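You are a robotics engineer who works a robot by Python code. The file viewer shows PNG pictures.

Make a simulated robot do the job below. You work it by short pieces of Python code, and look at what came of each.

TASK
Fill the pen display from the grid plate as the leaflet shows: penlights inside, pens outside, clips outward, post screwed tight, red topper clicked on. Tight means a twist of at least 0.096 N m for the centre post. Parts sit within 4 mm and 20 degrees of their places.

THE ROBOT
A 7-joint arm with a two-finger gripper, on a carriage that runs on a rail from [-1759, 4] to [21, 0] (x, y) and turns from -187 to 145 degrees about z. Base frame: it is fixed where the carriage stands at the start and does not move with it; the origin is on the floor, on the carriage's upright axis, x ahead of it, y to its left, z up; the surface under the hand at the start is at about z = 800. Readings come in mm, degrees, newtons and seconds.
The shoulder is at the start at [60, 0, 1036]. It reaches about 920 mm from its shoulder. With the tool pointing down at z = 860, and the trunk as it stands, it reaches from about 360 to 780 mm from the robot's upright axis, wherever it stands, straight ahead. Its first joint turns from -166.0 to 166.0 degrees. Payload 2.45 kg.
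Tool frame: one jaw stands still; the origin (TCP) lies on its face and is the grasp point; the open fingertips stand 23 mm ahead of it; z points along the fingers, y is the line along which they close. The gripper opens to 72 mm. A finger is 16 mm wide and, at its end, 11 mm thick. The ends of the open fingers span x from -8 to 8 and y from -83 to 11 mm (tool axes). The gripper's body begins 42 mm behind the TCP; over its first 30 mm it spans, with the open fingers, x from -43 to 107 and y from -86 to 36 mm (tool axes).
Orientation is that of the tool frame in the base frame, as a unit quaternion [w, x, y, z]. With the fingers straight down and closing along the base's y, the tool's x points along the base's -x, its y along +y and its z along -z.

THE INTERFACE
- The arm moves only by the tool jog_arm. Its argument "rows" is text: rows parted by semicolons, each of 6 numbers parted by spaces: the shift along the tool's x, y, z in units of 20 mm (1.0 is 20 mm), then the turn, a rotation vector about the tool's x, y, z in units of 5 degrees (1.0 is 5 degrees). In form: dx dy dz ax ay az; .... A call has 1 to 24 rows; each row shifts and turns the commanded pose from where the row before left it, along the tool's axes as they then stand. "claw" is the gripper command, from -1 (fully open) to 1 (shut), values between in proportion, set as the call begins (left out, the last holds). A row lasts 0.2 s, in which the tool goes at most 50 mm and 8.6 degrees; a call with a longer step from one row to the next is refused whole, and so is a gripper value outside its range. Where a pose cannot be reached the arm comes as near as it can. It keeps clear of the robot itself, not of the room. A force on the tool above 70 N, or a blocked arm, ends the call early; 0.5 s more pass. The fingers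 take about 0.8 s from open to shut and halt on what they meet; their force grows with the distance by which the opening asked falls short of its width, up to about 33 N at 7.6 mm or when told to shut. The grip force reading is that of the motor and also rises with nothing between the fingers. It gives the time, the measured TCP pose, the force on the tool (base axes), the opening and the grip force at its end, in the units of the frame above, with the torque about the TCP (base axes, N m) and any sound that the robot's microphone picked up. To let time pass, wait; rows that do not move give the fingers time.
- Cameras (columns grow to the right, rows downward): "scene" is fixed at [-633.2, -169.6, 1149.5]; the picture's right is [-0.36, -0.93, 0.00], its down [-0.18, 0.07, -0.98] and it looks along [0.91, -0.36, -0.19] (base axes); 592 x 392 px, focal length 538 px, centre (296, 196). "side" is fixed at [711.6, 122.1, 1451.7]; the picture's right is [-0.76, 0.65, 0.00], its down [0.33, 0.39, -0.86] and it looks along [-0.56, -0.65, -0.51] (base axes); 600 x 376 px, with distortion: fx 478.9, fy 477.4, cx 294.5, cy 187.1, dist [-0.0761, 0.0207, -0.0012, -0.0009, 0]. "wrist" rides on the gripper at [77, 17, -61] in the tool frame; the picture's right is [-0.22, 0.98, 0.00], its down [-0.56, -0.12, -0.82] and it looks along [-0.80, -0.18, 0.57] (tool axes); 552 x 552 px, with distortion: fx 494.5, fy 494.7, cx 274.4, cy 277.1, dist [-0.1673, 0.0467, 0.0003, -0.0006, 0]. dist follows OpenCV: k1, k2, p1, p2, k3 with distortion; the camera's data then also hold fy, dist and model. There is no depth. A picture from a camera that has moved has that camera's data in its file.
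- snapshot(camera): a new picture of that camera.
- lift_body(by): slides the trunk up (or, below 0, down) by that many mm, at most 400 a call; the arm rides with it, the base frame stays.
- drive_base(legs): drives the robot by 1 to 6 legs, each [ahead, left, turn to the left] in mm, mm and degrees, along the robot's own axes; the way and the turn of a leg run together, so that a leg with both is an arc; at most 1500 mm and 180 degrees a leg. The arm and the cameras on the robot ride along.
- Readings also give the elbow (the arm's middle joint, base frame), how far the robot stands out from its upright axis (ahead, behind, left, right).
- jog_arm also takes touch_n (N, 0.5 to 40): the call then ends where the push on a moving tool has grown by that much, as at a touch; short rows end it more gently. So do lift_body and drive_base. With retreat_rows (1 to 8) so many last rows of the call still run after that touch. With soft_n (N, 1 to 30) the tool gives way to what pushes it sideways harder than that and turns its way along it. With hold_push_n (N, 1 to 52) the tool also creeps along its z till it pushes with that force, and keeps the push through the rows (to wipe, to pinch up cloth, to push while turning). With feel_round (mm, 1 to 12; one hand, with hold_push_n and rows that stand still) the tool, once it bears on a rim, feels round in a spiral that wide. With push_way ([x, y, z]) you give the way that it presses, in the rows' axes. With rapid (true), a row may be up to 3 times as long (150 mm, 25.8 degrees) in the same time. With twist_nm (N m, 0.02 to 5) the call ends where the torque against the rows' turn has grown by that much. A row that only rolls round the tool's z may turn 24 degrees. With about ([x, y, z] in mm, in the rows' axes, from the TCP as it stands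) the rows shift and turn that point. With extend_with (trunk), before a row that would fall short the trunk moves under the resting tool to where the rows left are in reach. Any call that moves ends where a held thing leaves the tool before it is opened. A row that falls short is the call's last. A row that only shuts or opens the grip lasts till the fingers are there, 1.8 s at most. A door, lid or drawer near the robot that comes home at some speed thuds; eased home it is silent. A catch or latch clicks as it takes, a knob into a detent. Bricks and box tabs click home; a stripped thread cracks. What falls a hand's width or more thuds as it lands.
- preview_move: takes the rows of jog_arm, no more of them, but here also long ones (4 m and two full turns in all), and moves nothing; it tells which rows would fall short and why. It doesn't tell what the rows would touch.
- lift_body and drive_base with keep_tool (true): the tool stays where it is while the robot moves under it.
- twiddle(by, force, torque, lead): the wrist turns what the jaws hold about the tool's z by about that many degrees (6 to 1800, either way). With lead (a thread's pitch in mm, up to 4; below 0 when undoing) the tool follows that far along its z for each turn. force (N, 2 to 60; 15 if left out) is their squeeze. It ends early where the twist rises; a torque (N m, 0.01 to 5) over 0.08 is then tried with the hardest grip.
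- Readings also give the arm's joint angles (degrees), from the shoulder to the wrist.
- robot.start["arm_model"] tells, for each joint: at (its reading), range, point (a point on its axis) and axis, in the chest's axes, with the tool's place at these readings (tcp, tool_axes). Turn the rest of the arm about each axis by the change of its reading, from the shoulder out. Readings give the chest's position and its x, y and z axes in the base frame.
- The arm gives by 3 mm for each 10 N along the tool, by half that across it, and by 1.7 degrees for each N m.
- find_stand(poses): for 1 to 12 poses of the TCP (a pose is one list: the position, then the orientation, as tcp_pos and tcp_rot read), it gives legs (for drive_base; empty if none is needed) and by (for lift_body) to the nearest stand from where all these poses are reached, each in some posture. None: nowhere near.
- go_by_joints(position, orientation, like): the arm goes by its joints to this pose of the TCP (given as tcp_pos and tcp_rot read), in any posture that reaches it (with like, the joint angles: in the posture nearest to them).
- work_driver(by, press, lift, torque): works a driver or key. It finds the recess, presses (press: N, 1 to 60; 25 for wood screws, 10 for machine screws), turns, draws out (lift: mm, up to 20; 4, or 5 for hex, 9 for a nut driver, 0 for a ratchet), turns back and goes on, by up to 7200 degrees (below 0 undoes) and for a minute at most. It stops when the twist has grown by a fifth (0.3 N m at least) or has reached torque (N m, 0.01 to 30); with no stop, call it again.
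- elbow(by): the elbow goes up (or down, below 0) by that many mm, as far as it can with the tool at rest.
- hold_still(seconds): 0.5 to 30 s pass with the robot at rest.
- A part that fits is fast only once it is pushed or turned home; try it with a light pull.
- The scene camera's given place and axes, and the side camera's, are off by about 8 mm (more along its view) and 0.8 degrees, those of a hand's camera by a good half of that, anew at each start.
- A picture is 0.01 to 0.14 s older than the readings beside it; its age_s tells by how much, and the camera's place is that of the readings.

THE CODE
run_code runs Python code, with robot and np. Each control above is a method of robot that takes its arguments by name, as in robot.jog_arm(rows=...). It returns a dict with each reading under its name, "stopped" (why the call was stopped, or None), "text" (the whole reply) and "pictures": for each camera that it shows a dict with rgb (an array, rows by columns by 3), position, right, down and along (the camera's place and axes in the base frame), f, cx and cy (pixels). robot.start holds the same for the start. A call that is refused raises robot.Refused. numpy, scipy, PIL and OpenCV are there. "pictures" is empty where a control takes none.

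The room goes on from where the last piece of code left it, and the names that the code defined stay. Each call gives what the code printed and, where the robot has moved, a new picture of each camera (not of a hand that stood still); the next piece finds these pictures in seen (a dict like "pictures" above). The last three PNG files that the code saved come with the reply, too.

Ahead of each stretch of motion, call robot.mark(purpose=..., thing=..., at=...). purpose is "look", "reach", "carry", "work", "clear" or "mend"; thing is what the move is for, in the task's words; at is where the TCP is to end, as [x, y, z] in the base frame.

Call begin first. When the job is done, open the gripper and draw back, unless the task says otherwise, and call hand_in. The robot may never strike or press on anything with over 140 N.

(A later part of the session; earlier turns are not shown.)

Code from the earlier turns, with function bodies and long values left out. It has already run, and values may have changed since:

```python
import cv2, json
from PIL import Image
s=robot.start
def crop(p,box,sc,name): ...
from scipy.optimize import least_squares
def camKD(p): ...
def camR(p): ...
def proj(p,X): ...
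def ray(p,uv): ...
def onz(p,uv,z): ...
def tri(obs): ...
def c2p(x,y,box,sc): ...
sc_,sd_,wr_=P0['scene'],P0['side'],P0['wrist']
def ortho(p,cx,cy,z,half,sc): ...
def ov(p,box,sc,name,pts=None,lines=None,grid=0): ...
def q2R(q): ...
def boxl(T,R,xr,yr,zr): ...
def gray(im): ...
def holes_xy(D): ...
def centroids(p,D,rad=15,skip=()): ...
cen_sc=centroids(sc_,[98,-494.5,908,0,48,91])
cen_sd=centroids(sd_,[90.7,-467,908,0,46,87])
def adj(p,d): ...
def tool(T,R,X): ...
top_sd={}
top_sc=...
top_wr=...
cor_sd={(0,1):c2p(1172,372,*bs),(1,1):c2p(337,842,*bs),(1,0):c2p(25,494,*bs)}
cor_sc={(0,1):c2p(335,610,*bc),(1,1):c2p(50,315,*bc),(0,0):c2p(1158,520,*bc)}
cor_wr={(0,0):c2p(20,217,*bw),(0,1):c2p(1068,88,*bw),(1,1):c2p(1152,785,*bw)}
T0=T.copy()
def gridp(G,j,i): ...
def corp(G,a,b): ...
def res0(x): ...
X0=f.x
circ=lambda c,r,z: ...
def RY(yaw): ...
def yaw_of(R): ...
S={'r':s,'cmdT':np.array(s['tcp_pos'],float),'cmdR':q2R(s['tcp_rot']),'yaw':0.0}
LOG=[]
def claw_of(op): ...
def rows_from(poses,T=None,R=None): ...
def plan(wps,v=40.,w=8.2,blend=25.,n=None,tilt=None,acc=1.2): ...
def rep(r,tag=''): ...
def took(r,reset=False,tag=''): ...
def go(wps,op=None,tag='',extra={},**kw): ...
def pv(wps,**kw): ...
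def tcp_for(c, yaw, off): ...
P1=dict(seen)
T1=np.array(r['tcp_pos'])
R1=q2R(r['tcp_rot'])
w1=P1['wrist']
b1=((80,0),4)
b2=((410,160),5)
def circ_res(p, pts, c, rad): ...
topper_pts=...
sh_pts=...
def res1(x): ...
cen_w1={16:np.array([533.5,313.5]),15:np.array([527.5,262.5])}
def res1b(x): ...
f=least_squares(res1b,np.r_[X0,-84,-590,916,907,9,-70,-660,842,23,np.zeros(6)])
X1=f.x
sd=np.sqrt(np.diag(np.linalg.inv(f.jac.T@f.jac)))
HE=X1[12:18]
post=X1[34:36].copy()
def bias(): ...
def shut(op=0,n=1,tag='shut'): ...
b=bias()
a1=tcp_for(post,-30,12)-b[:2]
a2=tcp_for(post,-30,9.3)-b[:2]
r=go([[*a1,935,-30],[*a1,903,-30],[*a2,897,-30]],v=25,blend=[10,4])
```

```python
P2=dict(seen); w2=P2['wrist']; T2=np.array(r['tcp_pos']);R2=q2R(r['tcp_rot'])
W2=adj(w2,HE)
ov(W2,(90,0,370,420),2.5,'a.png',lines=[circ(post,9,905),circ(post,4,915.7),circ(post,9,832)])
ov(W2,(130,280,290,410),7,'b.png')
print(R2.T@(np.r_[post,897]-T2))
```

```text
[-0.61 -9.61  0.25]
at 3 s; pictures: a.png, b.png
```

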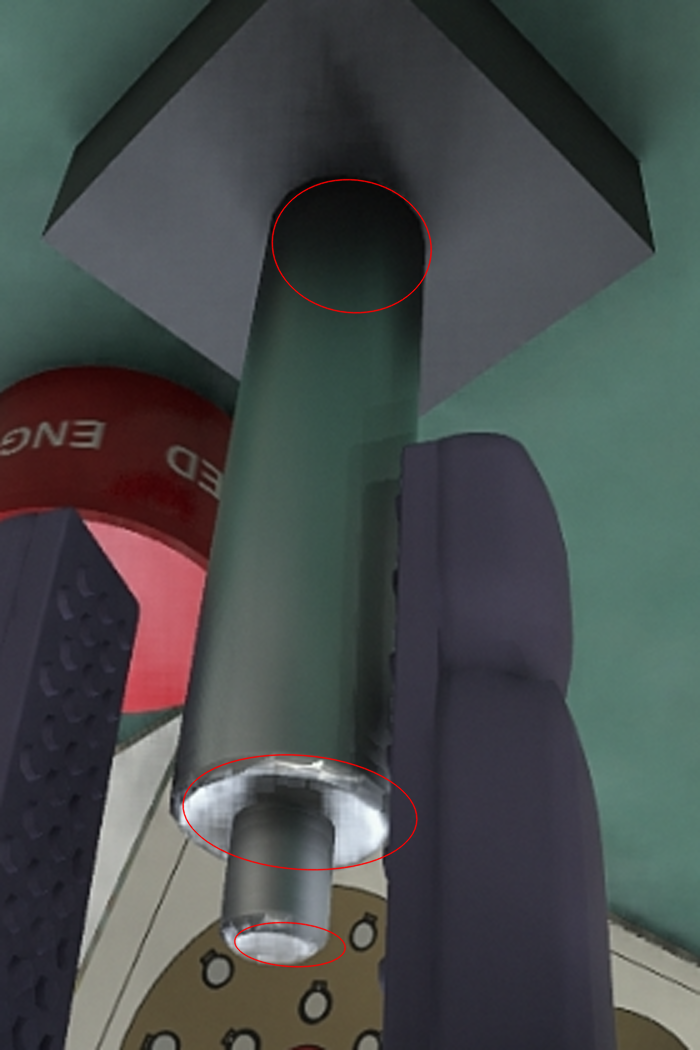

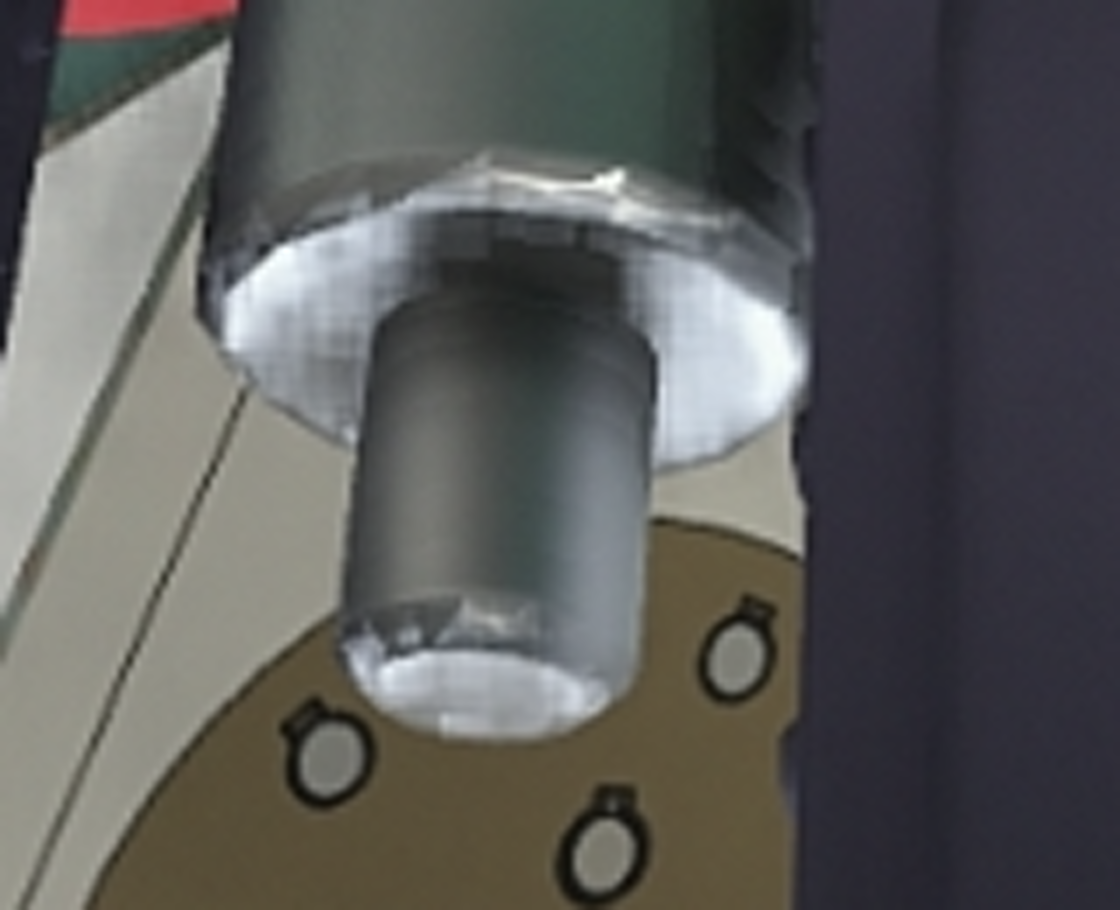

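```python
r=go([[*(S['cmdT']+S['cmdR']@np.array([-0.4,-1.3,0])),-30]],n=1)
r=shut(0)
```

```text
t 3.8 tcp [ -79.  -584.4  896.8] yaw -29.80 zax [-0.28 -0.16] F [-0.1, 0.5, 0.2] M [0.03, 0.0, 0.04] op 29.8 0.2 j [87.5, 52.9, -27.5, 82.6, 11.8, 59.9, -109.4] stop None
    {"joints allow a turn about the tool's z of": [360.0, -110.0]}
shut t 4.6 tcp [ -79.2 -584.3  896.8] yaw -29.80 zax [-0.28 -0.16] F [-0.7, -0.1, -0.6] M [0.02, -0.01, -0.01] op 16.9 33.0 j [87.5, 52.9, -27.5, 82.6, 11.8, 59.9, -109.4] stop None
    {'mean force': [0.01, -0.04, 0.11], "joints allow a turn about the tool's z of": [360.0, -110.0]}
at 5 s; pictures: scene, wrist, side
```

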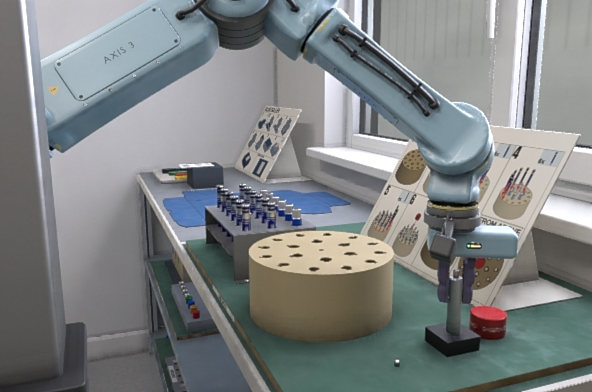

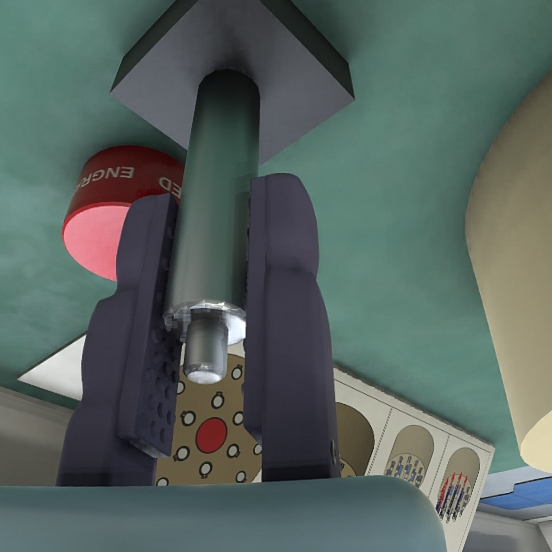

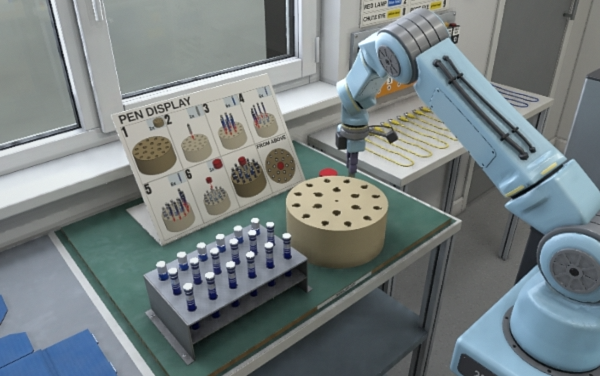

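```python
P3=dict(seen); r3=r
Dc=X1[18:21].copy()
robot.mark(purpose='carry',thing='centre post',at=[*tcp_for(Dc,-30,8.5),990])
c=S['cmdT']
r=go([[c[0],c[1],c[2]+65,-30]],v=25)
```

```text
t 5.9 tcp [ -78.4 -584.2  962.1] yaw -29.80 zax [-0.28 -0.16] F [-0.7, 0.0, -0.9] M [-0.02, -0.02, 0.02] op 16.9 33.6 j [86.8, 47.7, -28.9, 80.4, 6.0, 68.2, -109.6] stop None
    {"joints allow a turn about the tool's z of": [360.0, -100.0]}
at 6 s; pictures: scene, wrist, side
```

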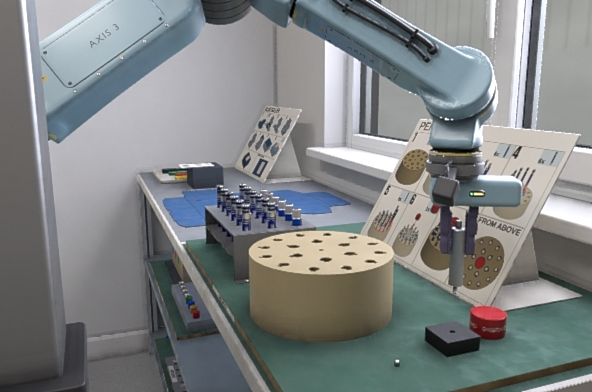

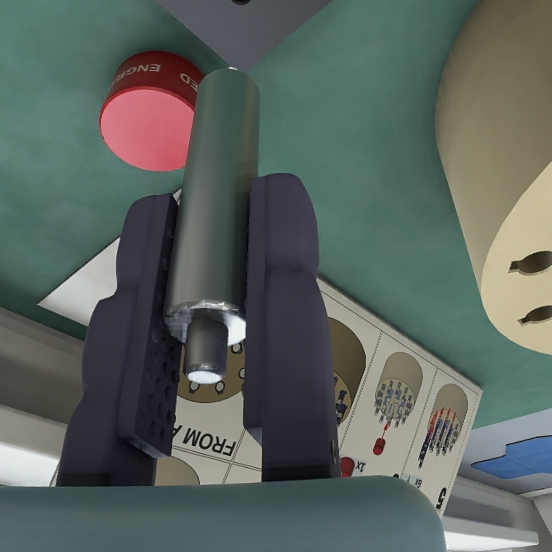

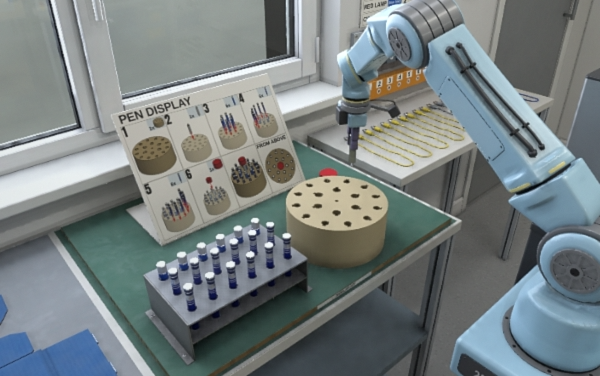

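```python
P4=dict(seen); r4=r
c=S['cmdT']; xy=tcp_for(Dc,-30,8.5)
r=go([[c[0],c[1],1025,-30],[*xy,1025,-30],[*xy,1003,-30]],v=40,blend=[50,22])
P5={k:robot.snapshot(camera=k)['pictures'][k] for k in('wrist','scene','side')}; r5=r
ov(adj(P5['wrist'],HE),(100,0,380,280),4,'a.png',lines=[circ(Dc,4,Dc[2])])
ov(adj(P5['scene'],X1[:6]),(270,130,380,270),7,'b.png')
ov(adj(P5['side'],X1[6:12]),(290,100,390,230),7,'c.png')
```

```text
t 8.0 tcp [  91.1 -467.9 1001.5] yaw -29.80 zax [-0.28 -0.16] F [0.0, -0.2, -1.4] M [0.0, 0.02, -0.03] op 16.9 32.6 j [61.7, 29.2, -32.9, 108.9, 5.9, 55.7, -90.3] stop None
    {"joints allow a turn about the tool's z of": [360.0, -140.0]}
at 8 s; pictures: scene, wrist, side, a.png, b.png, c.png
```

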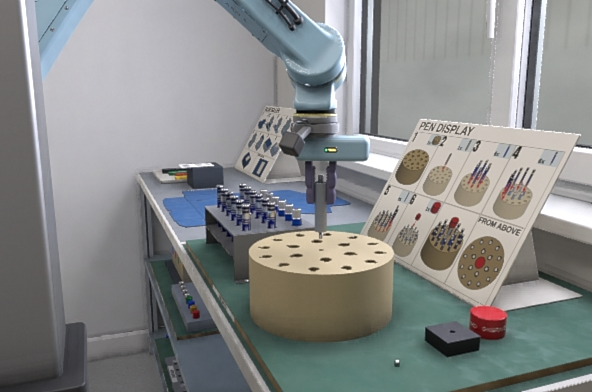

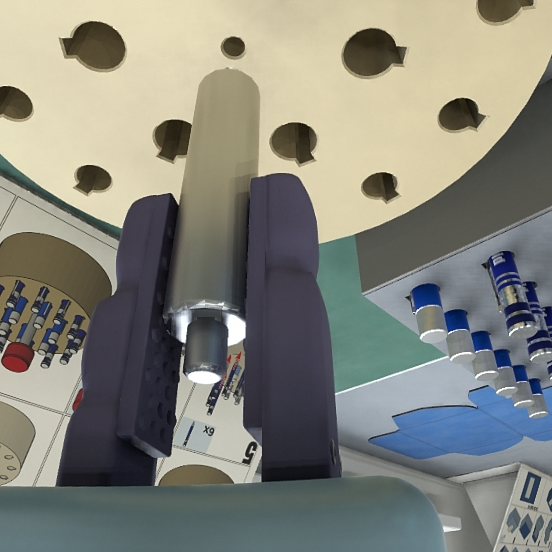

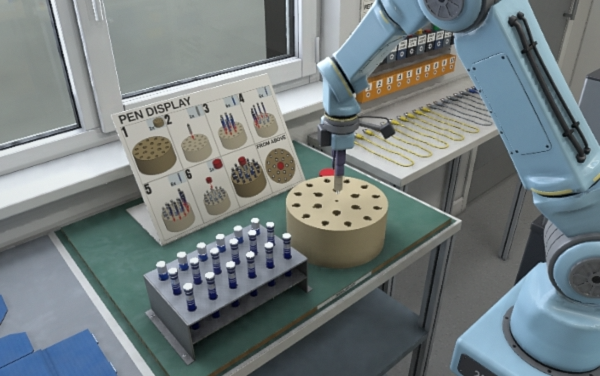

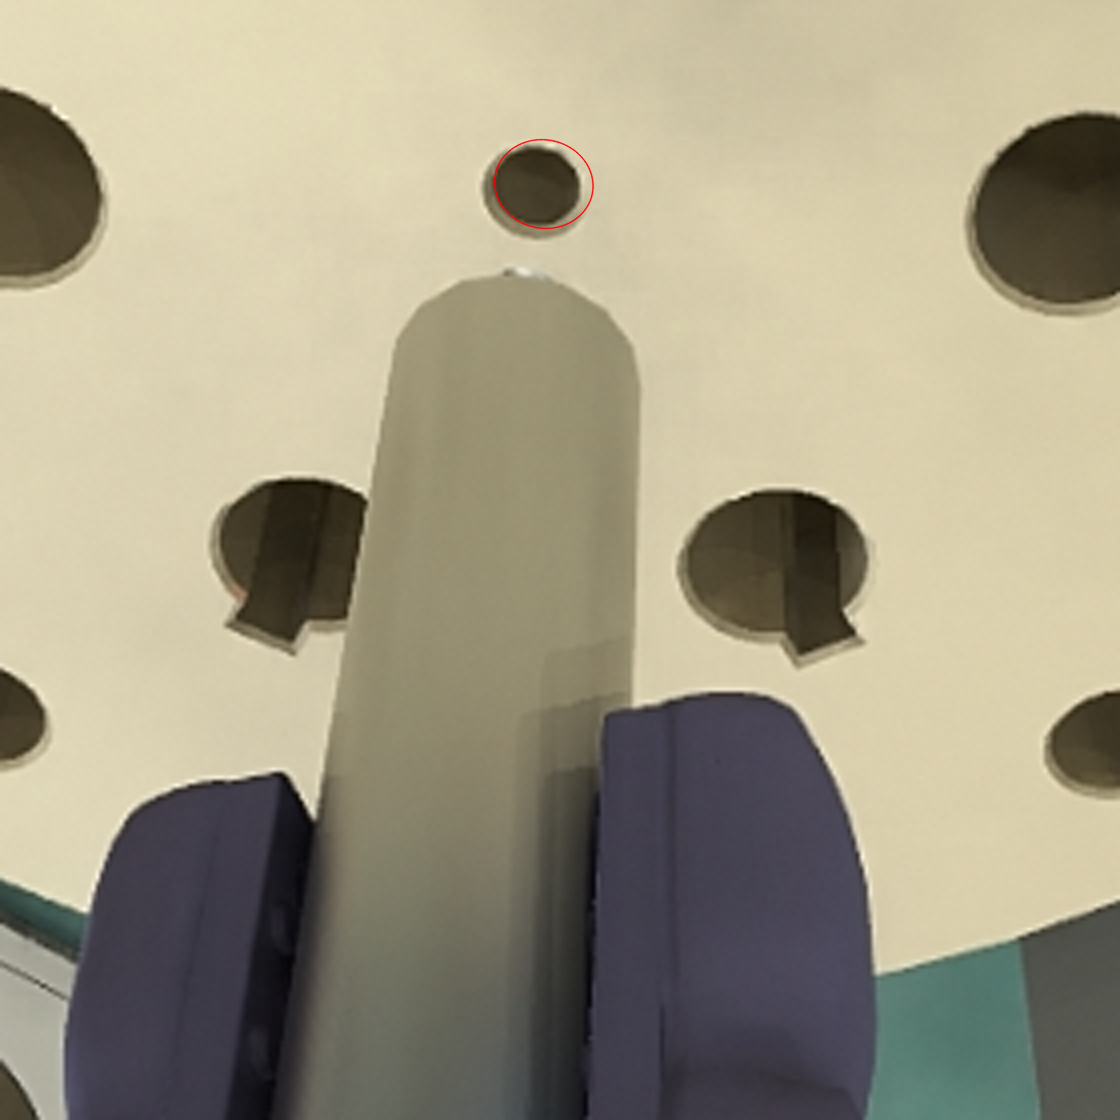

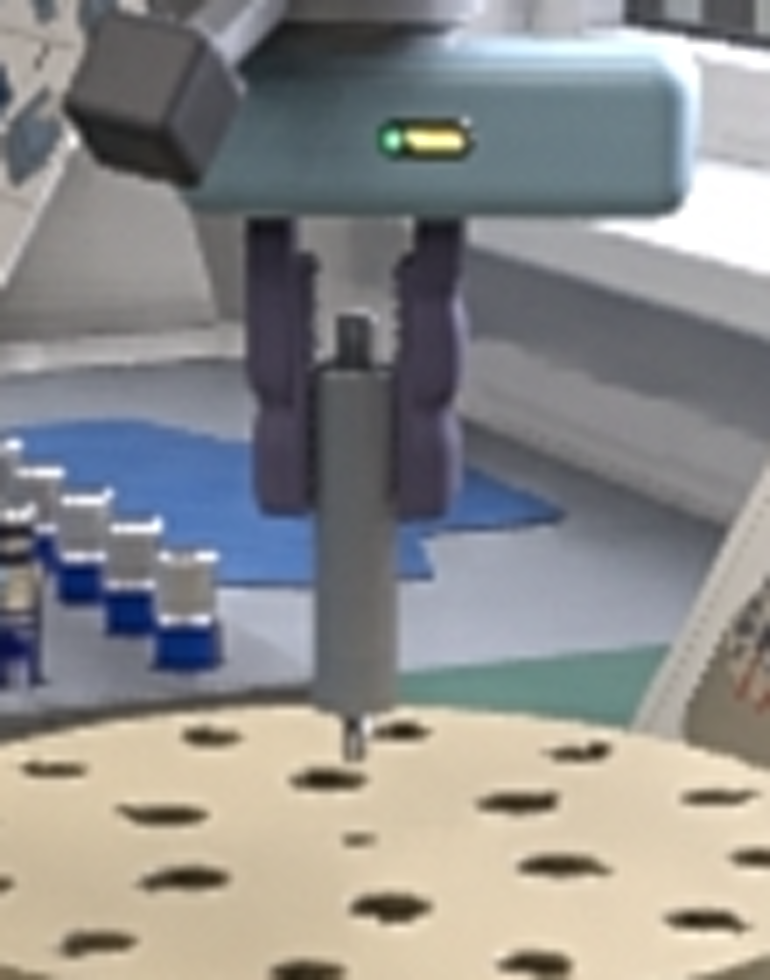

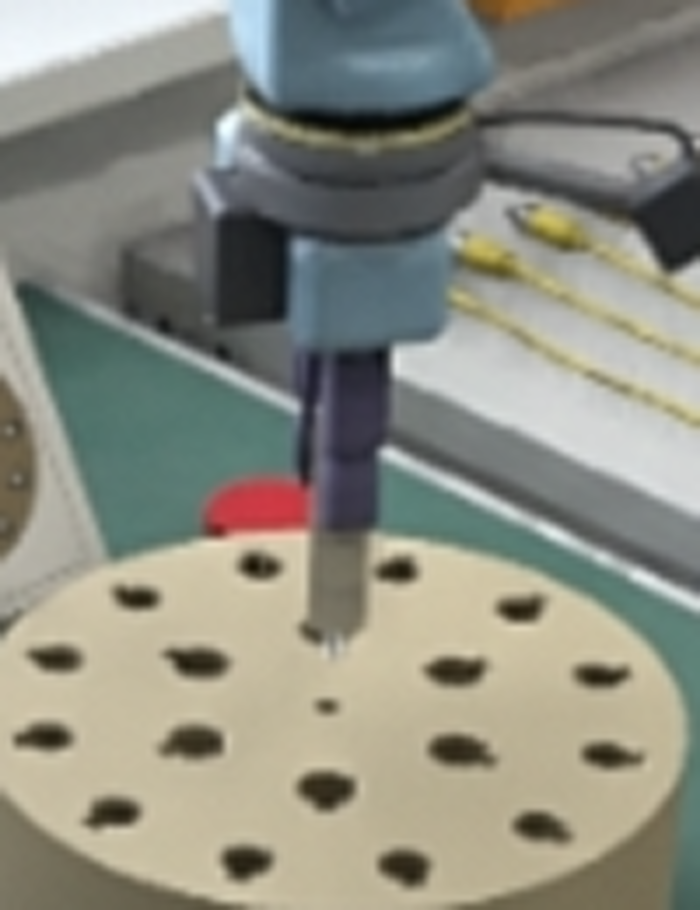

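```python
from scipy.ndimage import map_coordinates, gaussian_filter1d
HANG=[None]+[45+60*k for k in range(6)]+[30*k for k in range(12)]
def samp(p,X,g=None):
    g=gray(p['rgb']) if g is None else g
    uv=proj(p,X.reshape(-1,3)); return map_coordinates(g,[uv[:,1],uv[:,0]],order=1,cval=np.nan).reshape(X.shape[:-1])
def hole_edges(p,H,i,rad,w=1.6,phi=0):
    im=p['rgb'].astype(np.float32); g=gray(p['rgb']); rb=im[...,0]-im[...,2]
    out=[]; rr=np.arange(rad-w-1,rad+w+1.5,.1)
    for a in np.arange(0,360,10):
        if i and abs((a-HANG[i]-phi+180)%360-180)<38: continue
        d=np.array([np.cos(np.radians(a)),np.sin(np.radians(a)),0]); X=H[i]+[0,0,-.7]+rr[:,None]*d
        v=samp(p,X,g)
        if np.isnan(v).any() or v[-1]<150 or v[0]>115 or samp(p,X[[0,-1]],rb).min()<8: continue
        gr=gaussian_filter1d(np.log(v+20),2,order=1); k=np.argmax(gr)
        if k<5 or k>len(rr)-8: continue
        ww=np.clip(gr[k-4:k+5]-gr[k]*.6,0,None); r_=(ww*rr[k-4:k+5]).sum()/ww.sum()
        out.append(proj(p,H[i]+[0,0,-.7]+r_*d)[0])
    return np.array(out)
def all_edges(p,D,rads=(3.3,8.8,7.2),minn=14):
    H=holes_xy(D); E={}
    for i in range(19):
        c=camR(p)@(H[i]-p['position'])
        if c[2]<20 or np.hypot(*c[:2])/c[2]>.9: continue
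        e=hole_edges(p,H,i,rads[0 if i==0 else 1 if i<7 else 2])
        if len(e)>=minn: E[i]=e
    return E
Dm=np.r_[X1[18:22],45.3,86.2]
E0=all_edges(adj(wr_,HE),Dm); E5=all_edges(adj(P5['wrist'],HE),Dm)
def fitc(Q):
    M=np.c_[2*Q[:,:2],np.ones(len(Q))]; a=np.linalg.lstsq(M,(Q[:,:2]**2).sum(1),rcond=None)[0]; r_=np.sqrt(a[2]+a[0]**2+a[1]**2)
    return a[:2],r_,np.std(np.linalg.norm(Q[:,:2]-a[:2],axis=1))
for p,E in((adj(wr_,HE),E0),(adj(P5['wrist'],HE),E5)):
    for i,e in E.items():
        c_,r_,sg=fitc(onz(p,e,Dm[2]-.7)); print(i,len(e),c_-holes_xy(Dm)[i,:2],'%.2f %.2f'%(r_,sg))
    print()
im=cv2.resize(P5['wrist']['rgb'][:280],None,fx=2.5,fy=2.5,interpolation=cv2.INTER_CUBIC)
for e in E5.values():
    for q in e: cv2.circle(im,tuple(((q+.5)*2.5-.5).round().astype(int)),1,(255,0,0),-1)
Image.fromarray(im).save('a.png')
```

```text
0 36 [ 0.27 -0.19] 3.51 0.20
1 28 [ 0.1  -0.49] 8.62 0.30
2 28 [ 0.45 -0.44] 8.73 0.20
3 28 [ 0.56 -0.04] 8.76 0.09
4 28 [0.54 0.23] 8.67 0.11
5 28 [0.31 0.2 ] 8.64 0.16
6 28 [ 0.22 -0.22] 8.78 0.23
7 29 [ 0.07 -0.85] 6.99 0.47
9 29 [ 0.2  -0.27] 7.18 0.17
10 29 [ 0.36 -0.45] 7.34 0.27
11 29 [ 0.32 -0.15] 7.39 0.12
14 29 [0.49 0.18] 7.31 0.08
15 29 [0.36 0.15] 7.32 0.10
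16 29 [0.36 0.15] 7.14 0.18
17 29 [ 0.44 -0.14] 7.27 0.22
18 29 [ 0.41 -0.15] 7.29 0.21

0 36 [-0.16 -1.06] 3.61 0.23
1 28 [-0.29 -1.3 ] 8.76 0.05
4 28 [ 0.13 -0.94] 9.02 0.34
5 14 [-0.45 -0.58] 8.56 0.07
6 28 [-0.37 -1.39] 9.08 0.31
7 26 [-0.55 -1.3 ] 7.34 0.23
8 29 [-0.34 -1.37] 7.31 0.06
9 14 [-0.06 -1.39] 7.36 0.03
15 23 [-0.11 -0.69] 7.57 0.29
16 29 [-0.21 -0.51] 7.32 0.08
at 8 s; pictures: a.png
```

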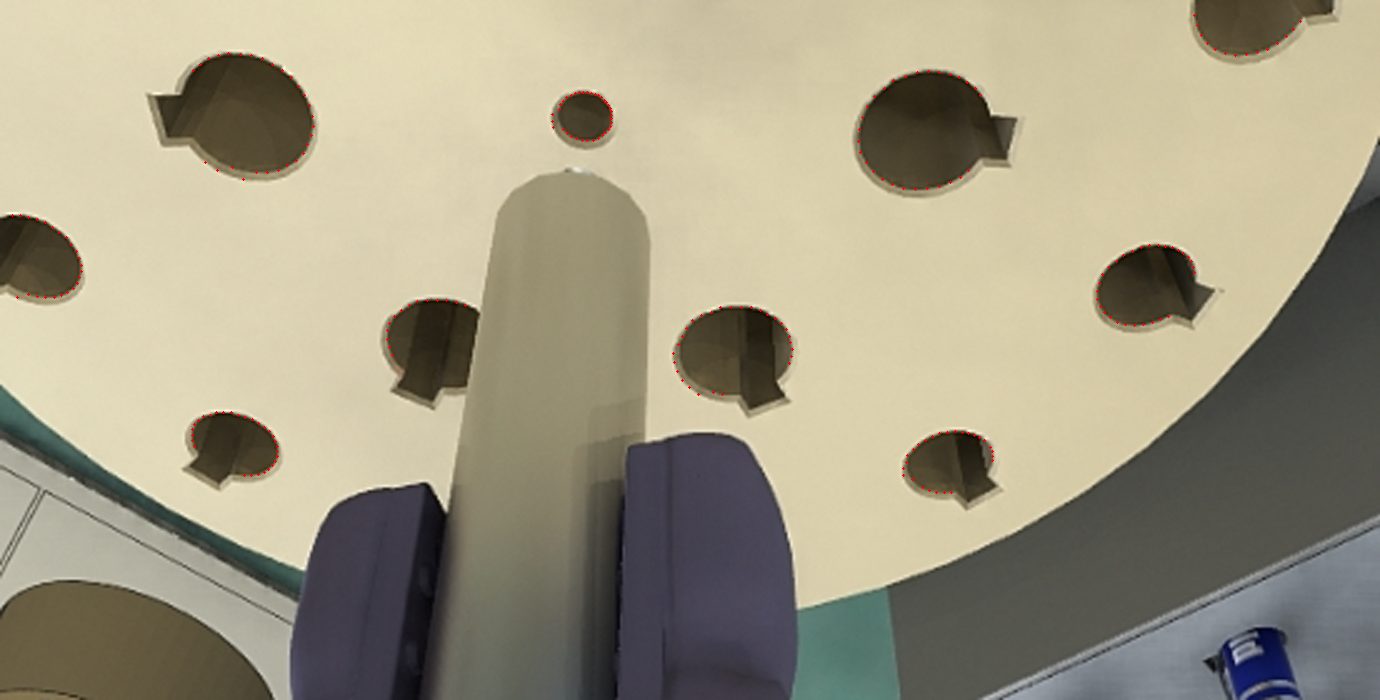

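```python
c=S['cmdT']+[0.3,-1.1,0]; b=bias(); print(b)
r=go([[c[0],c[1],c[2]-6,-30],[c[0],c[1],977,-30]],n=8,blend=3,extra=dict(touch_n=4))
print(r['text'])
```

```text
[ 0.04  0.22 -1.5 ]
 t 10.3 tcp [  91.5 -468.9  977.8] yaw -29.80 zax [-0.14 -0.08] F [1.5, 2.1, 0.0] M [0.06, -0.03, 0.05] op 16.9 33.2 j [62.9, 31.6, -31.4, 110.1, 9.0, 51.8, -90.7] stop stopped in row 8: the force on the tool changed by as much as was asked; the commanded pose now lies on the row's line, as far along as the tool got
    {"joints allow a turn about the tool's z of": [360.0, -140.0], 'stopped in row 8': "the force on the tool changed by as much as was asked; the commanded pose now lies on the row's line, as far along as the tool got"}
time_s: 10.3
tcp_pos: [91.5, -468.9, 977.8]
tcp_rot: [-0.001, 0.257, 0.966, -0.001]
force: [1.5, 2.1, 0.0]
moment: [0.06, -0.03, 0.05]
opening: 16.9
grip_force: 33.2
joint angles: [62.9, 31.6, -31.4, 110.1, 9.0, 51.8, -90.7]
elbow: [152.6, -223.4, 1362.7]
joints allow a turn about the tool's z of: [360.0, -140.0]
trunk travel left (down, up): [-519.0, 71.0]
robot x, y, heading: [-0.2, 3.1, 0.0]
stands out: [232.0, 1969.0, 219.0, 547.0]
chest position: [0.6, 1.3, 1036.1]
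chest axes: [[1.0, 0.0, -0.0001], [0.0, 1.0, -0.0002], [0.0001, 0.0002, 1.0]]
stopped in row 8: the force on the tool changed by as much as was asked; the commanded pose now lies on the row's line, as far along as the tool got
at 10 s; pictures: scene, wrist, side
```

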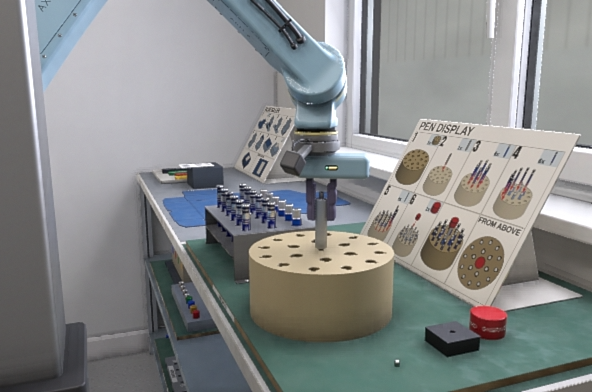

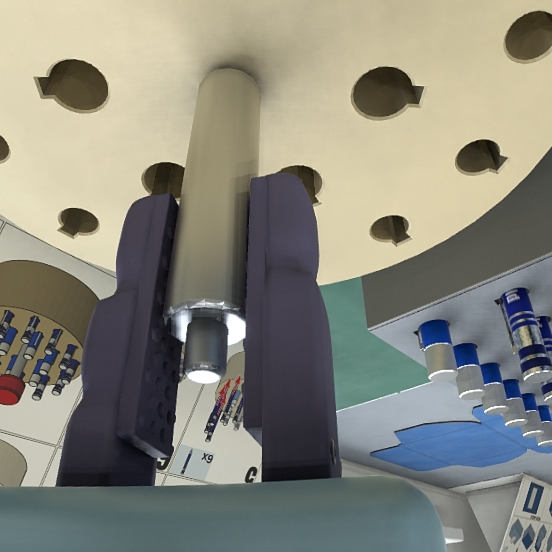

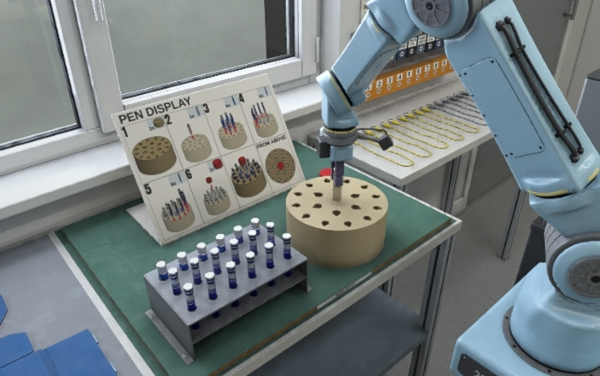

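```python
P6=dict(seen); r6=r
ov(P6['scene'],(290,180,350,265),12,'a.png')
ov(P6['side'],(310,150,370,215),12,'b.png')
E6=all_edges(adj(P6['wrist'],HE),Dm)
for i,e in E6.items():
    c_,r_,sg=fitc(onz(adj(P6['wrist'],HE),e,Dm[2]-.7)); print(i,len(e),c_-holes_xy(Dm)[i,:2],'%.2f %.2f'%(r_,sg))
```

```text
1 28 [-1.2   0.56] 8.61 0.05
4 27 [0.28 1.85] 8.83 0.38
5 14 [0.04 1.66] 9.58 0.21
7 26 [-2.    0.68] 7.43 0.48
8 29 [-2.    0.31] 7.21 0.11
9 23 [-1.19 -0.21] 7.26 0.05
16 19 [-0.67  2.93] 7.25 0.20
at 10 s; pictures: a.png, b.png
```

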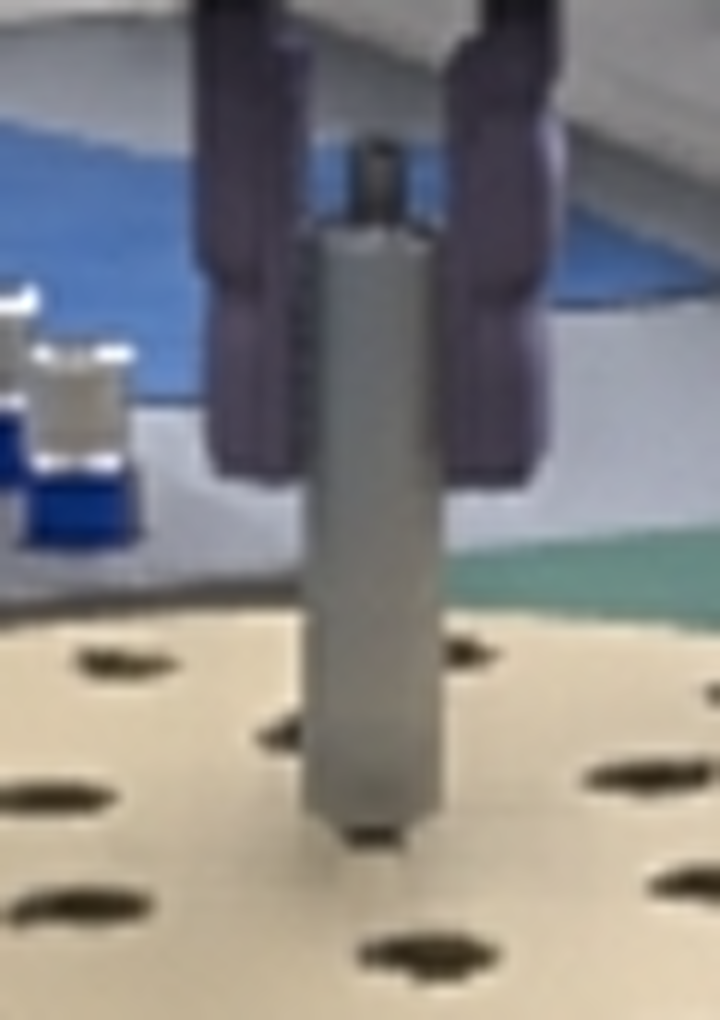

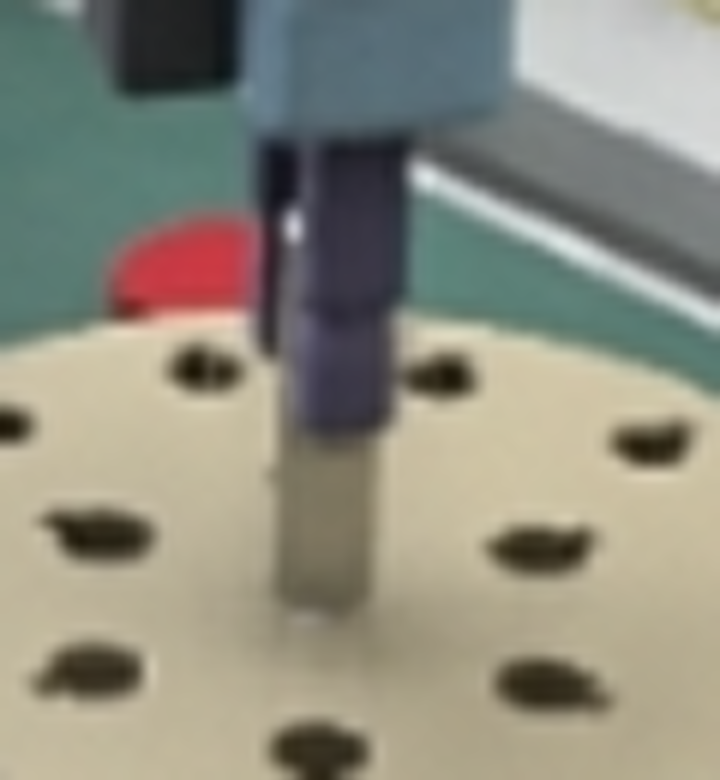

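```python
def tcp_from_pic(p):
    Rc=camR(p); Rc0=camR(wr_)
    Rm=Rc.T@Rc0@RY(0); off=RY(0).T@(wr_['position']-T0)
    return p['position']-Rm@off,Rm
for nm,p,rr_ in(('0',wr_,s),('1',w1,LOG[0]),('2',w2,LOG[1]),('3',P3['wrist'],r3),('4',P4['wrist'],r4),('5',P5['wrist'],r5),('6',P6['wrist'],r6)):
    t_,R_=tcp_from_pic(p); print(nm,t_,rr_['tcp_pos'],'%.2f'%yaw_of(R_),np.degrees(R_[:2,2]),np.degrees(q2R(rr_['tcp_rot'])[:2,2]),p['age_s'])
q=robot.snapshot(camera='wrist'); print(q['text']); p=q['pictures']['wrist']; print(tcp_from_pic(p)[0])
E=all_edges(adj(p,HE),Dm)
for i,e in E.items():
    c_,r_,sg=fitc(onz(adj(p,HE),e,Dm[2]-.7)); print(i,len(e),c_-holes_xy(Dm)[i,:2],'%.2f %.2f'%(r_,sg))
print(np.abs(p['rgb'].astype(int)-P6['wrist']['rgb']).mean())
```

```text
0 [  -5.4 -405.6 1094.7] [-5.4, -405.6, 1094.7] -0.00 [-0. -0.] [0.11 0.11] 0.038
1 [ -76.02 -581.9   961.55] [-76.6, -581.0, 963.4] -30.04 [-0.22 -0.08] [-0.25 -0.05] 0.035
2 [ -78.28 -583.78  896.07] [-79.0, -582.2, 897.2] -30.03 [-0.28 -0.07] [-0.28 -0.16] 0.032
3 [ -77.25 -583.39  896.23] [-79.2, -584.3, 896.8] -30.02 [-0.27  0.  ] [-0.28 -0.16] 0.04
4 [ -78.77 -584.54  963.23] [-78.4, -584.2, 962.1] -30.19 [-0.13 -0.06] [-0.28 -0.16] 0.054
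5 [  91.53 -468.11 1002.  ] [91.1, -467.9, 1001.5] -30.07 [-0.24 -0.06] [-0.28 -0.16] 0.05
6 [  92.86 -468.05  974.78] [91.5, -468.9, 977.8] -30.11 [-0.26 -0.05] [-0.14 -0.08] 0.029
taken
[  92.86 -468.05  974.78]
1 28 [-1.2   0.56] 8.61 0.05
4 27 [0.27 1.85] 8.83 0.38
5 14 [0.05 1.66] 9.58 0.21
7 26 [-2.    0.67] 7.43 0.48
8 29 [-2.01  0.29] 7.19 0.12
9 23 [-1.19 -0.22] 7.26 0.04
16 19 [-0.67  2.93] 7.25 0.19
3.132716778687951
at 10 s; pictures: none, as the robot has not moved
```

```python
robot.mark(purpose='work',thing='centre post',at=[91.5,-468.9,973])
r=took(robot.twiddle(by=1800,force=15,torque=0.135,lead=0.8),reset=True)
print(r['text'])
```

```text
t 47.3 tcp [  86.5 -474.9 1018.8] yaw -159.26 zax [ 0.   -1.28] F [0.5, -0.1, 1.5] M [0.01, 0.02, 0.0] op 70.6 0.1 j [47.6, 35.6, -56.1, 107.2, 18.3, 65.1, 21.9] stop the force on the tool changed by as much as was asked; the commanded pose is now the measured one
    {'fingers rolled': 310.0, 'strokes': 2}
time_s: 47.3
tcp_pos: [86.5, -474.9, 1018.8]
tcp_rot: [0.011, 0.984, 0.18, -0.002]
force: [0.5, -0.1, 1.5]
moment: [0.01, 0.02, 0.0]
opening: 70.6
grip_force: 0.1
joint angles: [47.6, 35.6, -56.1, 107.2, 18.3, 65.1, 21.9]
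elbow: [208.9, -209.3, 1352.9]
trunk travel left (down, up): [-520.0, 70.0]
robot x, y, heading: [-0.2, 3.1, 0.0]
stands out: [284.0, 1969.0, 219.0, 535.0]
chest position: [0.5, 1.2, 1035.6]
chest axes: [[1.0, 0.0, 0.0], [0.0, 1.0, 0.0], [0.0, 0.0, 1.0]]
stopped: the force on the tool changed by as much as was asked; the commanded pose is now the measured one
fingers rolled: 310.0
strokes: 2
at 47 s; pictures: scene, wrist, side
```

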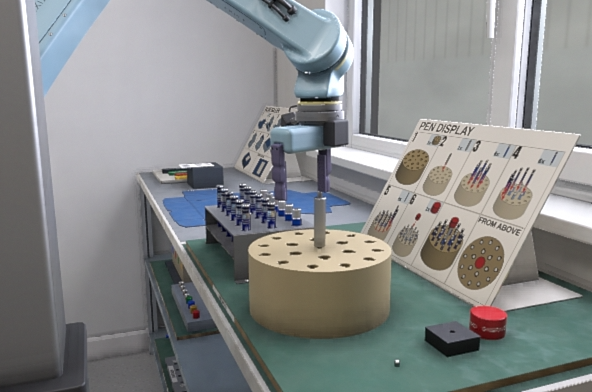

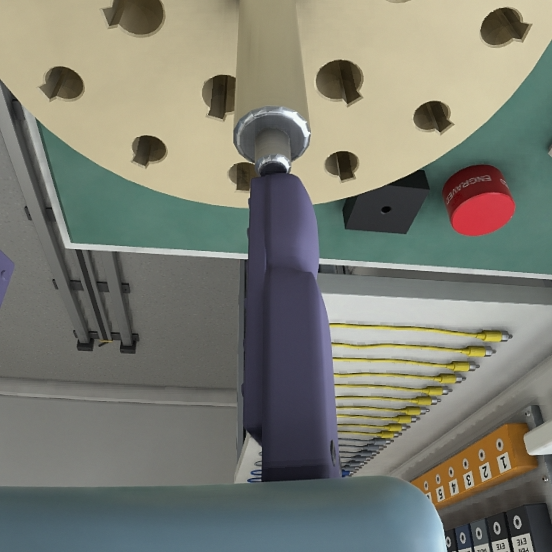

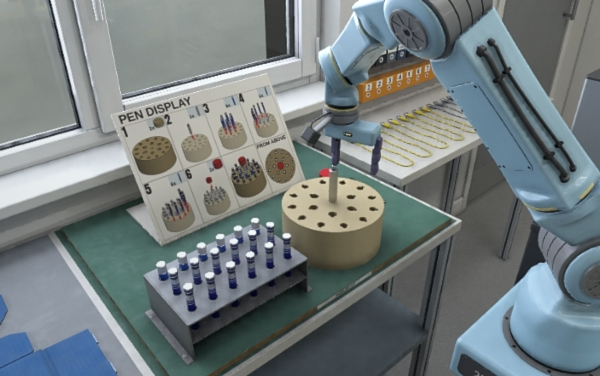

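```python
P7=dict(seen); r7=r
def wcam(p,r_,he=None):
    q=dict(p); Rc=camR(p); Rm=Rc.T@camR(wr_)@RY(0); off=RY(0).T@(wr_['position']-T0)
    q['position']=np.array(r_['tcp_pos'])+Rm@off
    return adj(q,HE if he is None else he)
W7=wcam(P7['wrist'],r7)
Image.fromarray(np.hstack([ortho(adj(P7['side'],X1[6:12]),87,-476,907.5,140,2.5),ortho(W7,87,-476,907.5,140,2.5)])).save('a.png')
ov(P7['scene'],(240,130,400,340),5,'b.png')
ov(P7['side'],(275,110,395,275),6,'c.png')
```

```text
at 47 s; pictures: a.png, b.png, c.png
```

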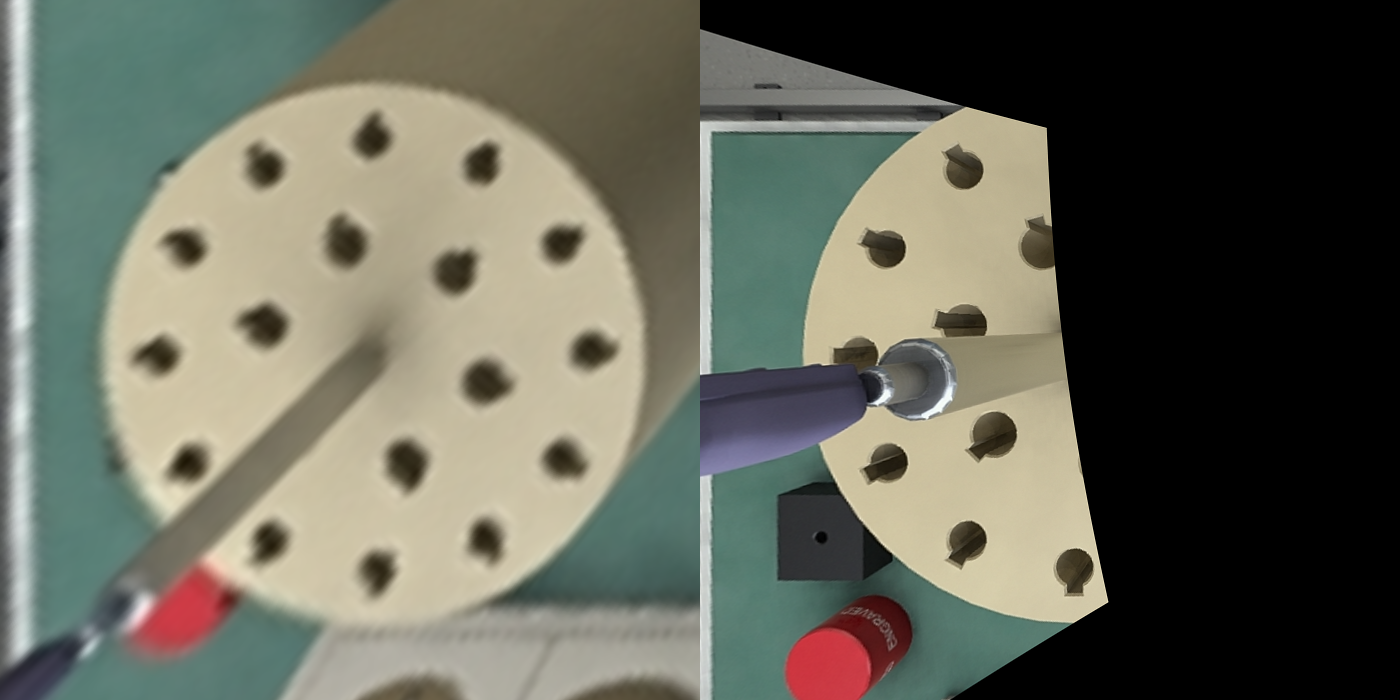

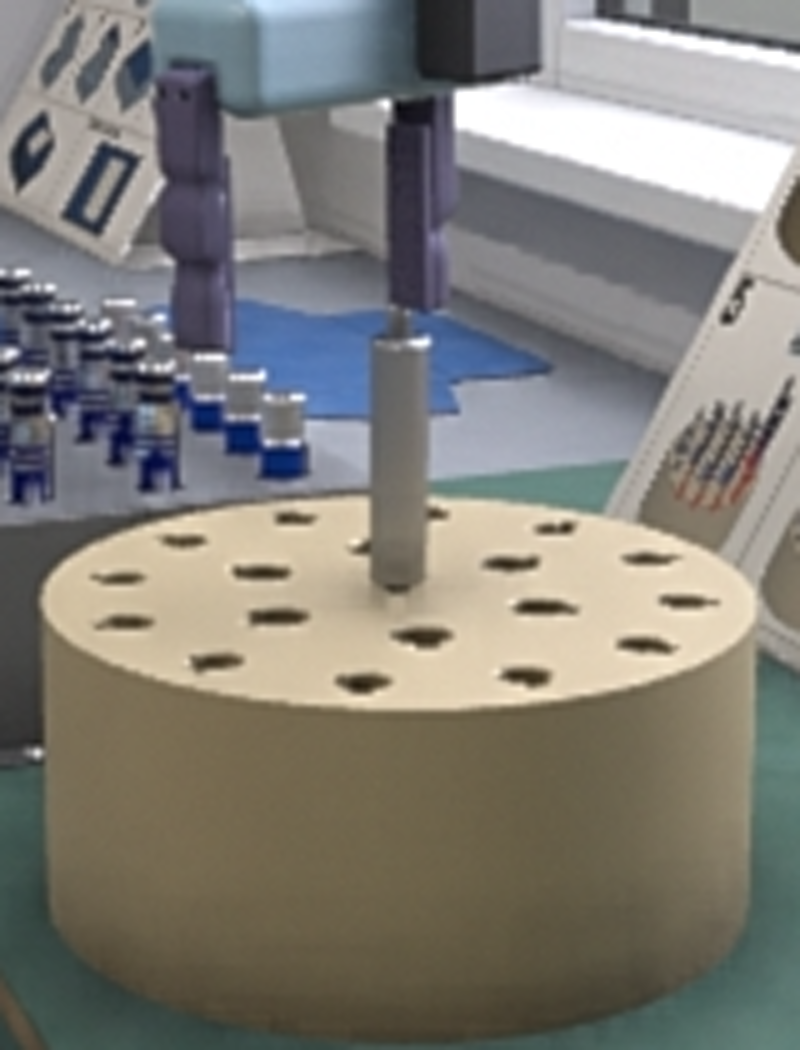

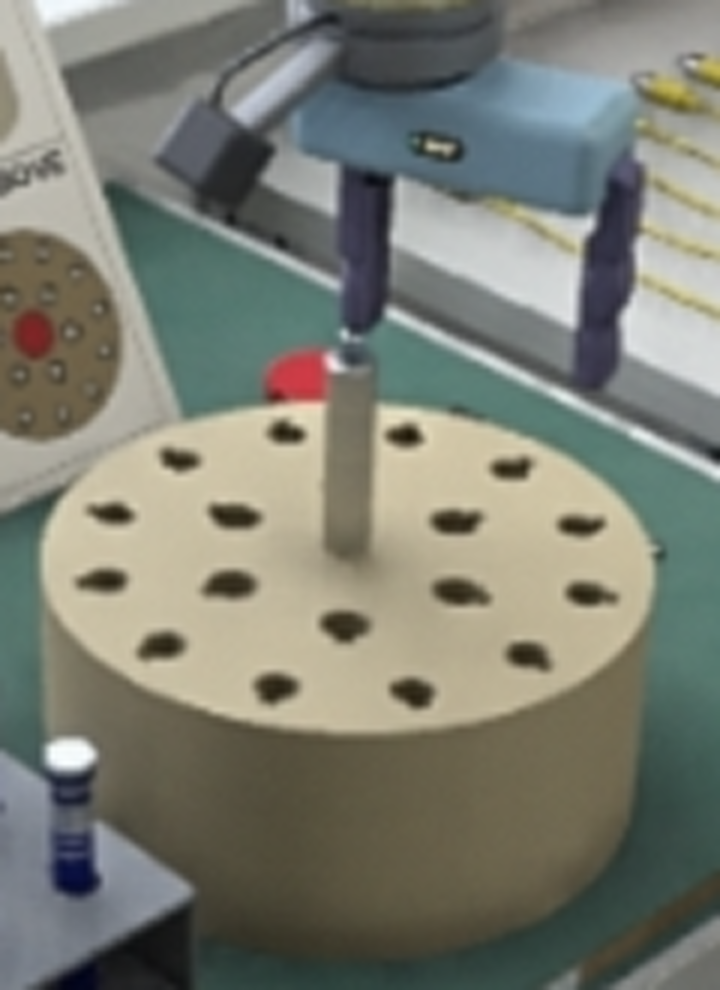

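```python
def wraw(p,r_): return wcam(p,r_,np.zeros(6))
VW=[dict(p=wraw(wr_,s),d=0),dict(p=wraw(P5['wrist'],r5),d=0),dict(p=wraw(P6['wrist'],r6),d=0),dict(p=wraw(P7['wrist'],r7),d=1)]
DP=[np.array([86.8,-476,0.1]),np.array([96.8,-477,0.7])]
GEO=np.array([907.5,45.3,86.2,3.5,8.7,7.3])
def Dof(dp,geo=None):
    geo=GEO if geo is None else geo
    return np.array([dp[0],dp[1],geo[0],dp[2],geo[1],geo[2]])
def edge_res(p,E,D,rads):
    H=holes_xy(D); out=[]
    for i,e in E.items():
        out.append(circ_res(p,e,H[i]-[0,0,.7],rads[0 if i==0 else 1 if i<7 else 2]))
    return np.concatenate(out)
skipB=(0,4,5,7+7,7+8)
cenB_sd=centroids(adj(P7['side'],X1[6:12]),np.r_[Dof(DP[1])[:4],45.85,86.9],skip=(0,4,7+7,7+8))
cenB_sc=centroids(adj(P7['scene'],X1[:6]),np.r_[Dof(DP[1])[:4],45.85,86.9],skip=(0,6,7,7+11))
w1r=wraw(w1,LOG[0])
def resB(x):
    a,b_,he=x[0:6],x[6:12],x[12:18]; geo=x[18:24]; G=x[24:34]; dps=x[34:40].reshape(2,3); rc=x[40:42]; nz=x[42:72].reshape(5,6); q=x[72:81]
    A,B=adj(sc_,a),adj(sd_,b_); r=[]
    def pt(p,X,uv,sg): r.append(((proj(p,X)-np.array(uv))/sg).ravel())
    for v,n_ in zip(VW,nz): r.append(edge_res(adj(v['p'],he+n_),v['E'],Dof(dps[v['d']],geo),geo[3:])/.45)
    for p,c,sg,k in((A,cen_sc,.25,0),(B,cen_sd,.2,0),(A,cenB_sc,.25,1),(B,cenB_sd,.2,1)):
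        H=holes_xy(np.r_[Dof(dps[k],geo)[:4],rc]); pt(p,H[list(c)],list(c.values()),sg)
    W=adj(VW[0]['p'],he+nz[0])
    for p,c,sg in((A,top_sc,.6),(B,top_sd,.35),(W,top_wr,.6)): pt(p,[gridp(G,*k) for k in c],list(c.values()),sg)
    for p,c,sg in((A,cor_sc,.6),(B,cor_sd,.6),(W,cor_wr,.6)): pt(p,[corp(G,*k) for k in c],list(c.values()),sg)
    pt(A,tool(T0,RY(0),[[8,0,23],[-8,-71.8,23]]),[c2p(427,1056,(240,0),7),c2p(772,1030,(240,0),7)],.7)
    pt(A,tool(T1,R1,[[8,0,23],[8,-29.8,23]]),[c2p(187,468,*b2),c2p(316,472,*b2)],.8)
    Wt=adj(wr_,he)
    pt(Wt,tool(T0,RY(0),[[8,0,23],[8,-29.8,23],[-8,-29.8,23]]),[c2p(685,714,*b1),c2p(158,812,*b1),c2p(263,968,*b1)],3.)
    W=adj(w1r,he+nz[4]); px,py,zn,zs,rp=q[:5]; tp=q[5:8]; rt=q[8]
    pt(A,[px,py,zn],c2p(533,143,(380,250),7),.5); pt(B,[px,py,zn],c2p(891,66,(130,140),4),.8); pt(W,[px,py,zn],c2p(536,556,*b1),1.)
    pt(A,[px,py,zs],c2p(530,197,(380,250),7),.5); r.append(circ_res(W,sh_pts,[px,py,zs],rp)/.3)
    pt(A,tp,c2p(760,441,(380,250),7),.5); pt(B,tp,c2p(793,130,(130,140),4),.8); r.append(circ_res(W,topper_pts,tp,rt)/.4)
    r.append((q[:2]-[-83.45,-591.65])/.4)
    r+=[a/[5,5,9,.5,.5,.5],b_/[5,5,9,.5,.5,.5],he/[4,4,4,.3,.3,.3],(nz/[.3,.3,.3,.08,.08,.08]).ravel()]
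    return np.concatenate(r)
x=np.r_[X1[:18],GEO,X1[24:34],DP[0],DP[1],45.85,86.9,np.zeros(30),X1[34:43]]
for it in range(2):
    for k,v in enumerate(VW):
        v['E']=all_edges(adj(v['p'],x[12:18]+x[42+6*k:48+6*k]),Dof(x[34+3*v['d']:37+3*v['d']],x[18:24]),rads=x[21:24],minn=20)
    for k,drop in((1,(5,)),(2,(0,5)),(3,(0,))):
        for i in drop: VW[k]['E'].pop(i,None)
    f=least_squares(resB,x,loss='soft_l1'); x=f.x
XB=x; sd=np.sqrt(np.diag(np.linalg.inv(f.jac.T@f.jac)))
print([list(v['E']) for v in VW])
print(np.sqrt(np.mean(f.fun**2)));print(x[:18].reshape(3,6),sd[12:18]);print(x[18:24],sd[18:24]);print(x[24:34]);print(x[34:42],sd[34:42]);print(x[42:72].reshape(5,6));print(x[72:])
```

```text
[[0, 1, 2, 3, 4, 5, 6, 7, 9, 10, 11, 14, 15, 16, 17, 18], [0, 1, 4, 6, 7, 8, 15, 16], [1, 4, 7, 8, 9, 16], [4, 11, 12, 14, 15, 16]]
0.6679443202889687
[[-8.34 -0.79  4.3  -0.48 -0.26  0.18]
 [ 3.72 -0.62  3.92  0.28 -0.3   0.54]
 [ 4.44 -6.14  1.17 -0.07  0.01  0.41]] [0.4  0.45 0.68 0.07 0.15 0.11]
[907.73  44.88  85.69   3.54   8.74   7.28] [0.52 0.15 0.27 0.06 0.04 0.03]
[ 274.81 -508.94   39.85   48.12  926.8   943.02   -0.14  896.37  123.3    77.67]
[  85.71 -475.69   -0.17   96.05 -477.74    0.36   45.75   86.74] [0.32 0.29 0.17 0.34 0.3  0.18 0.17 0.23]
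[[-0.23 -0.09  0.11  0.02 -0.06  0.06]
 [ 0.09  0.32 -0.94 -0.03  0.   -0.02]
 [ 0.08 -0.51  0.42  0.03  0.04  0.  ]
 [ 0.02  0.28 -0.1  -0.04  0.02 -0.  ]
 [-0.1   0.08  0.02 -0.01 -0.03 -0.02]]
[ -83.39 -591.31  915.68  904.78    9.04  -70.27 -660.35  840.92   23.92]
at 47 s; pictures: none, as the robot has not moved
```

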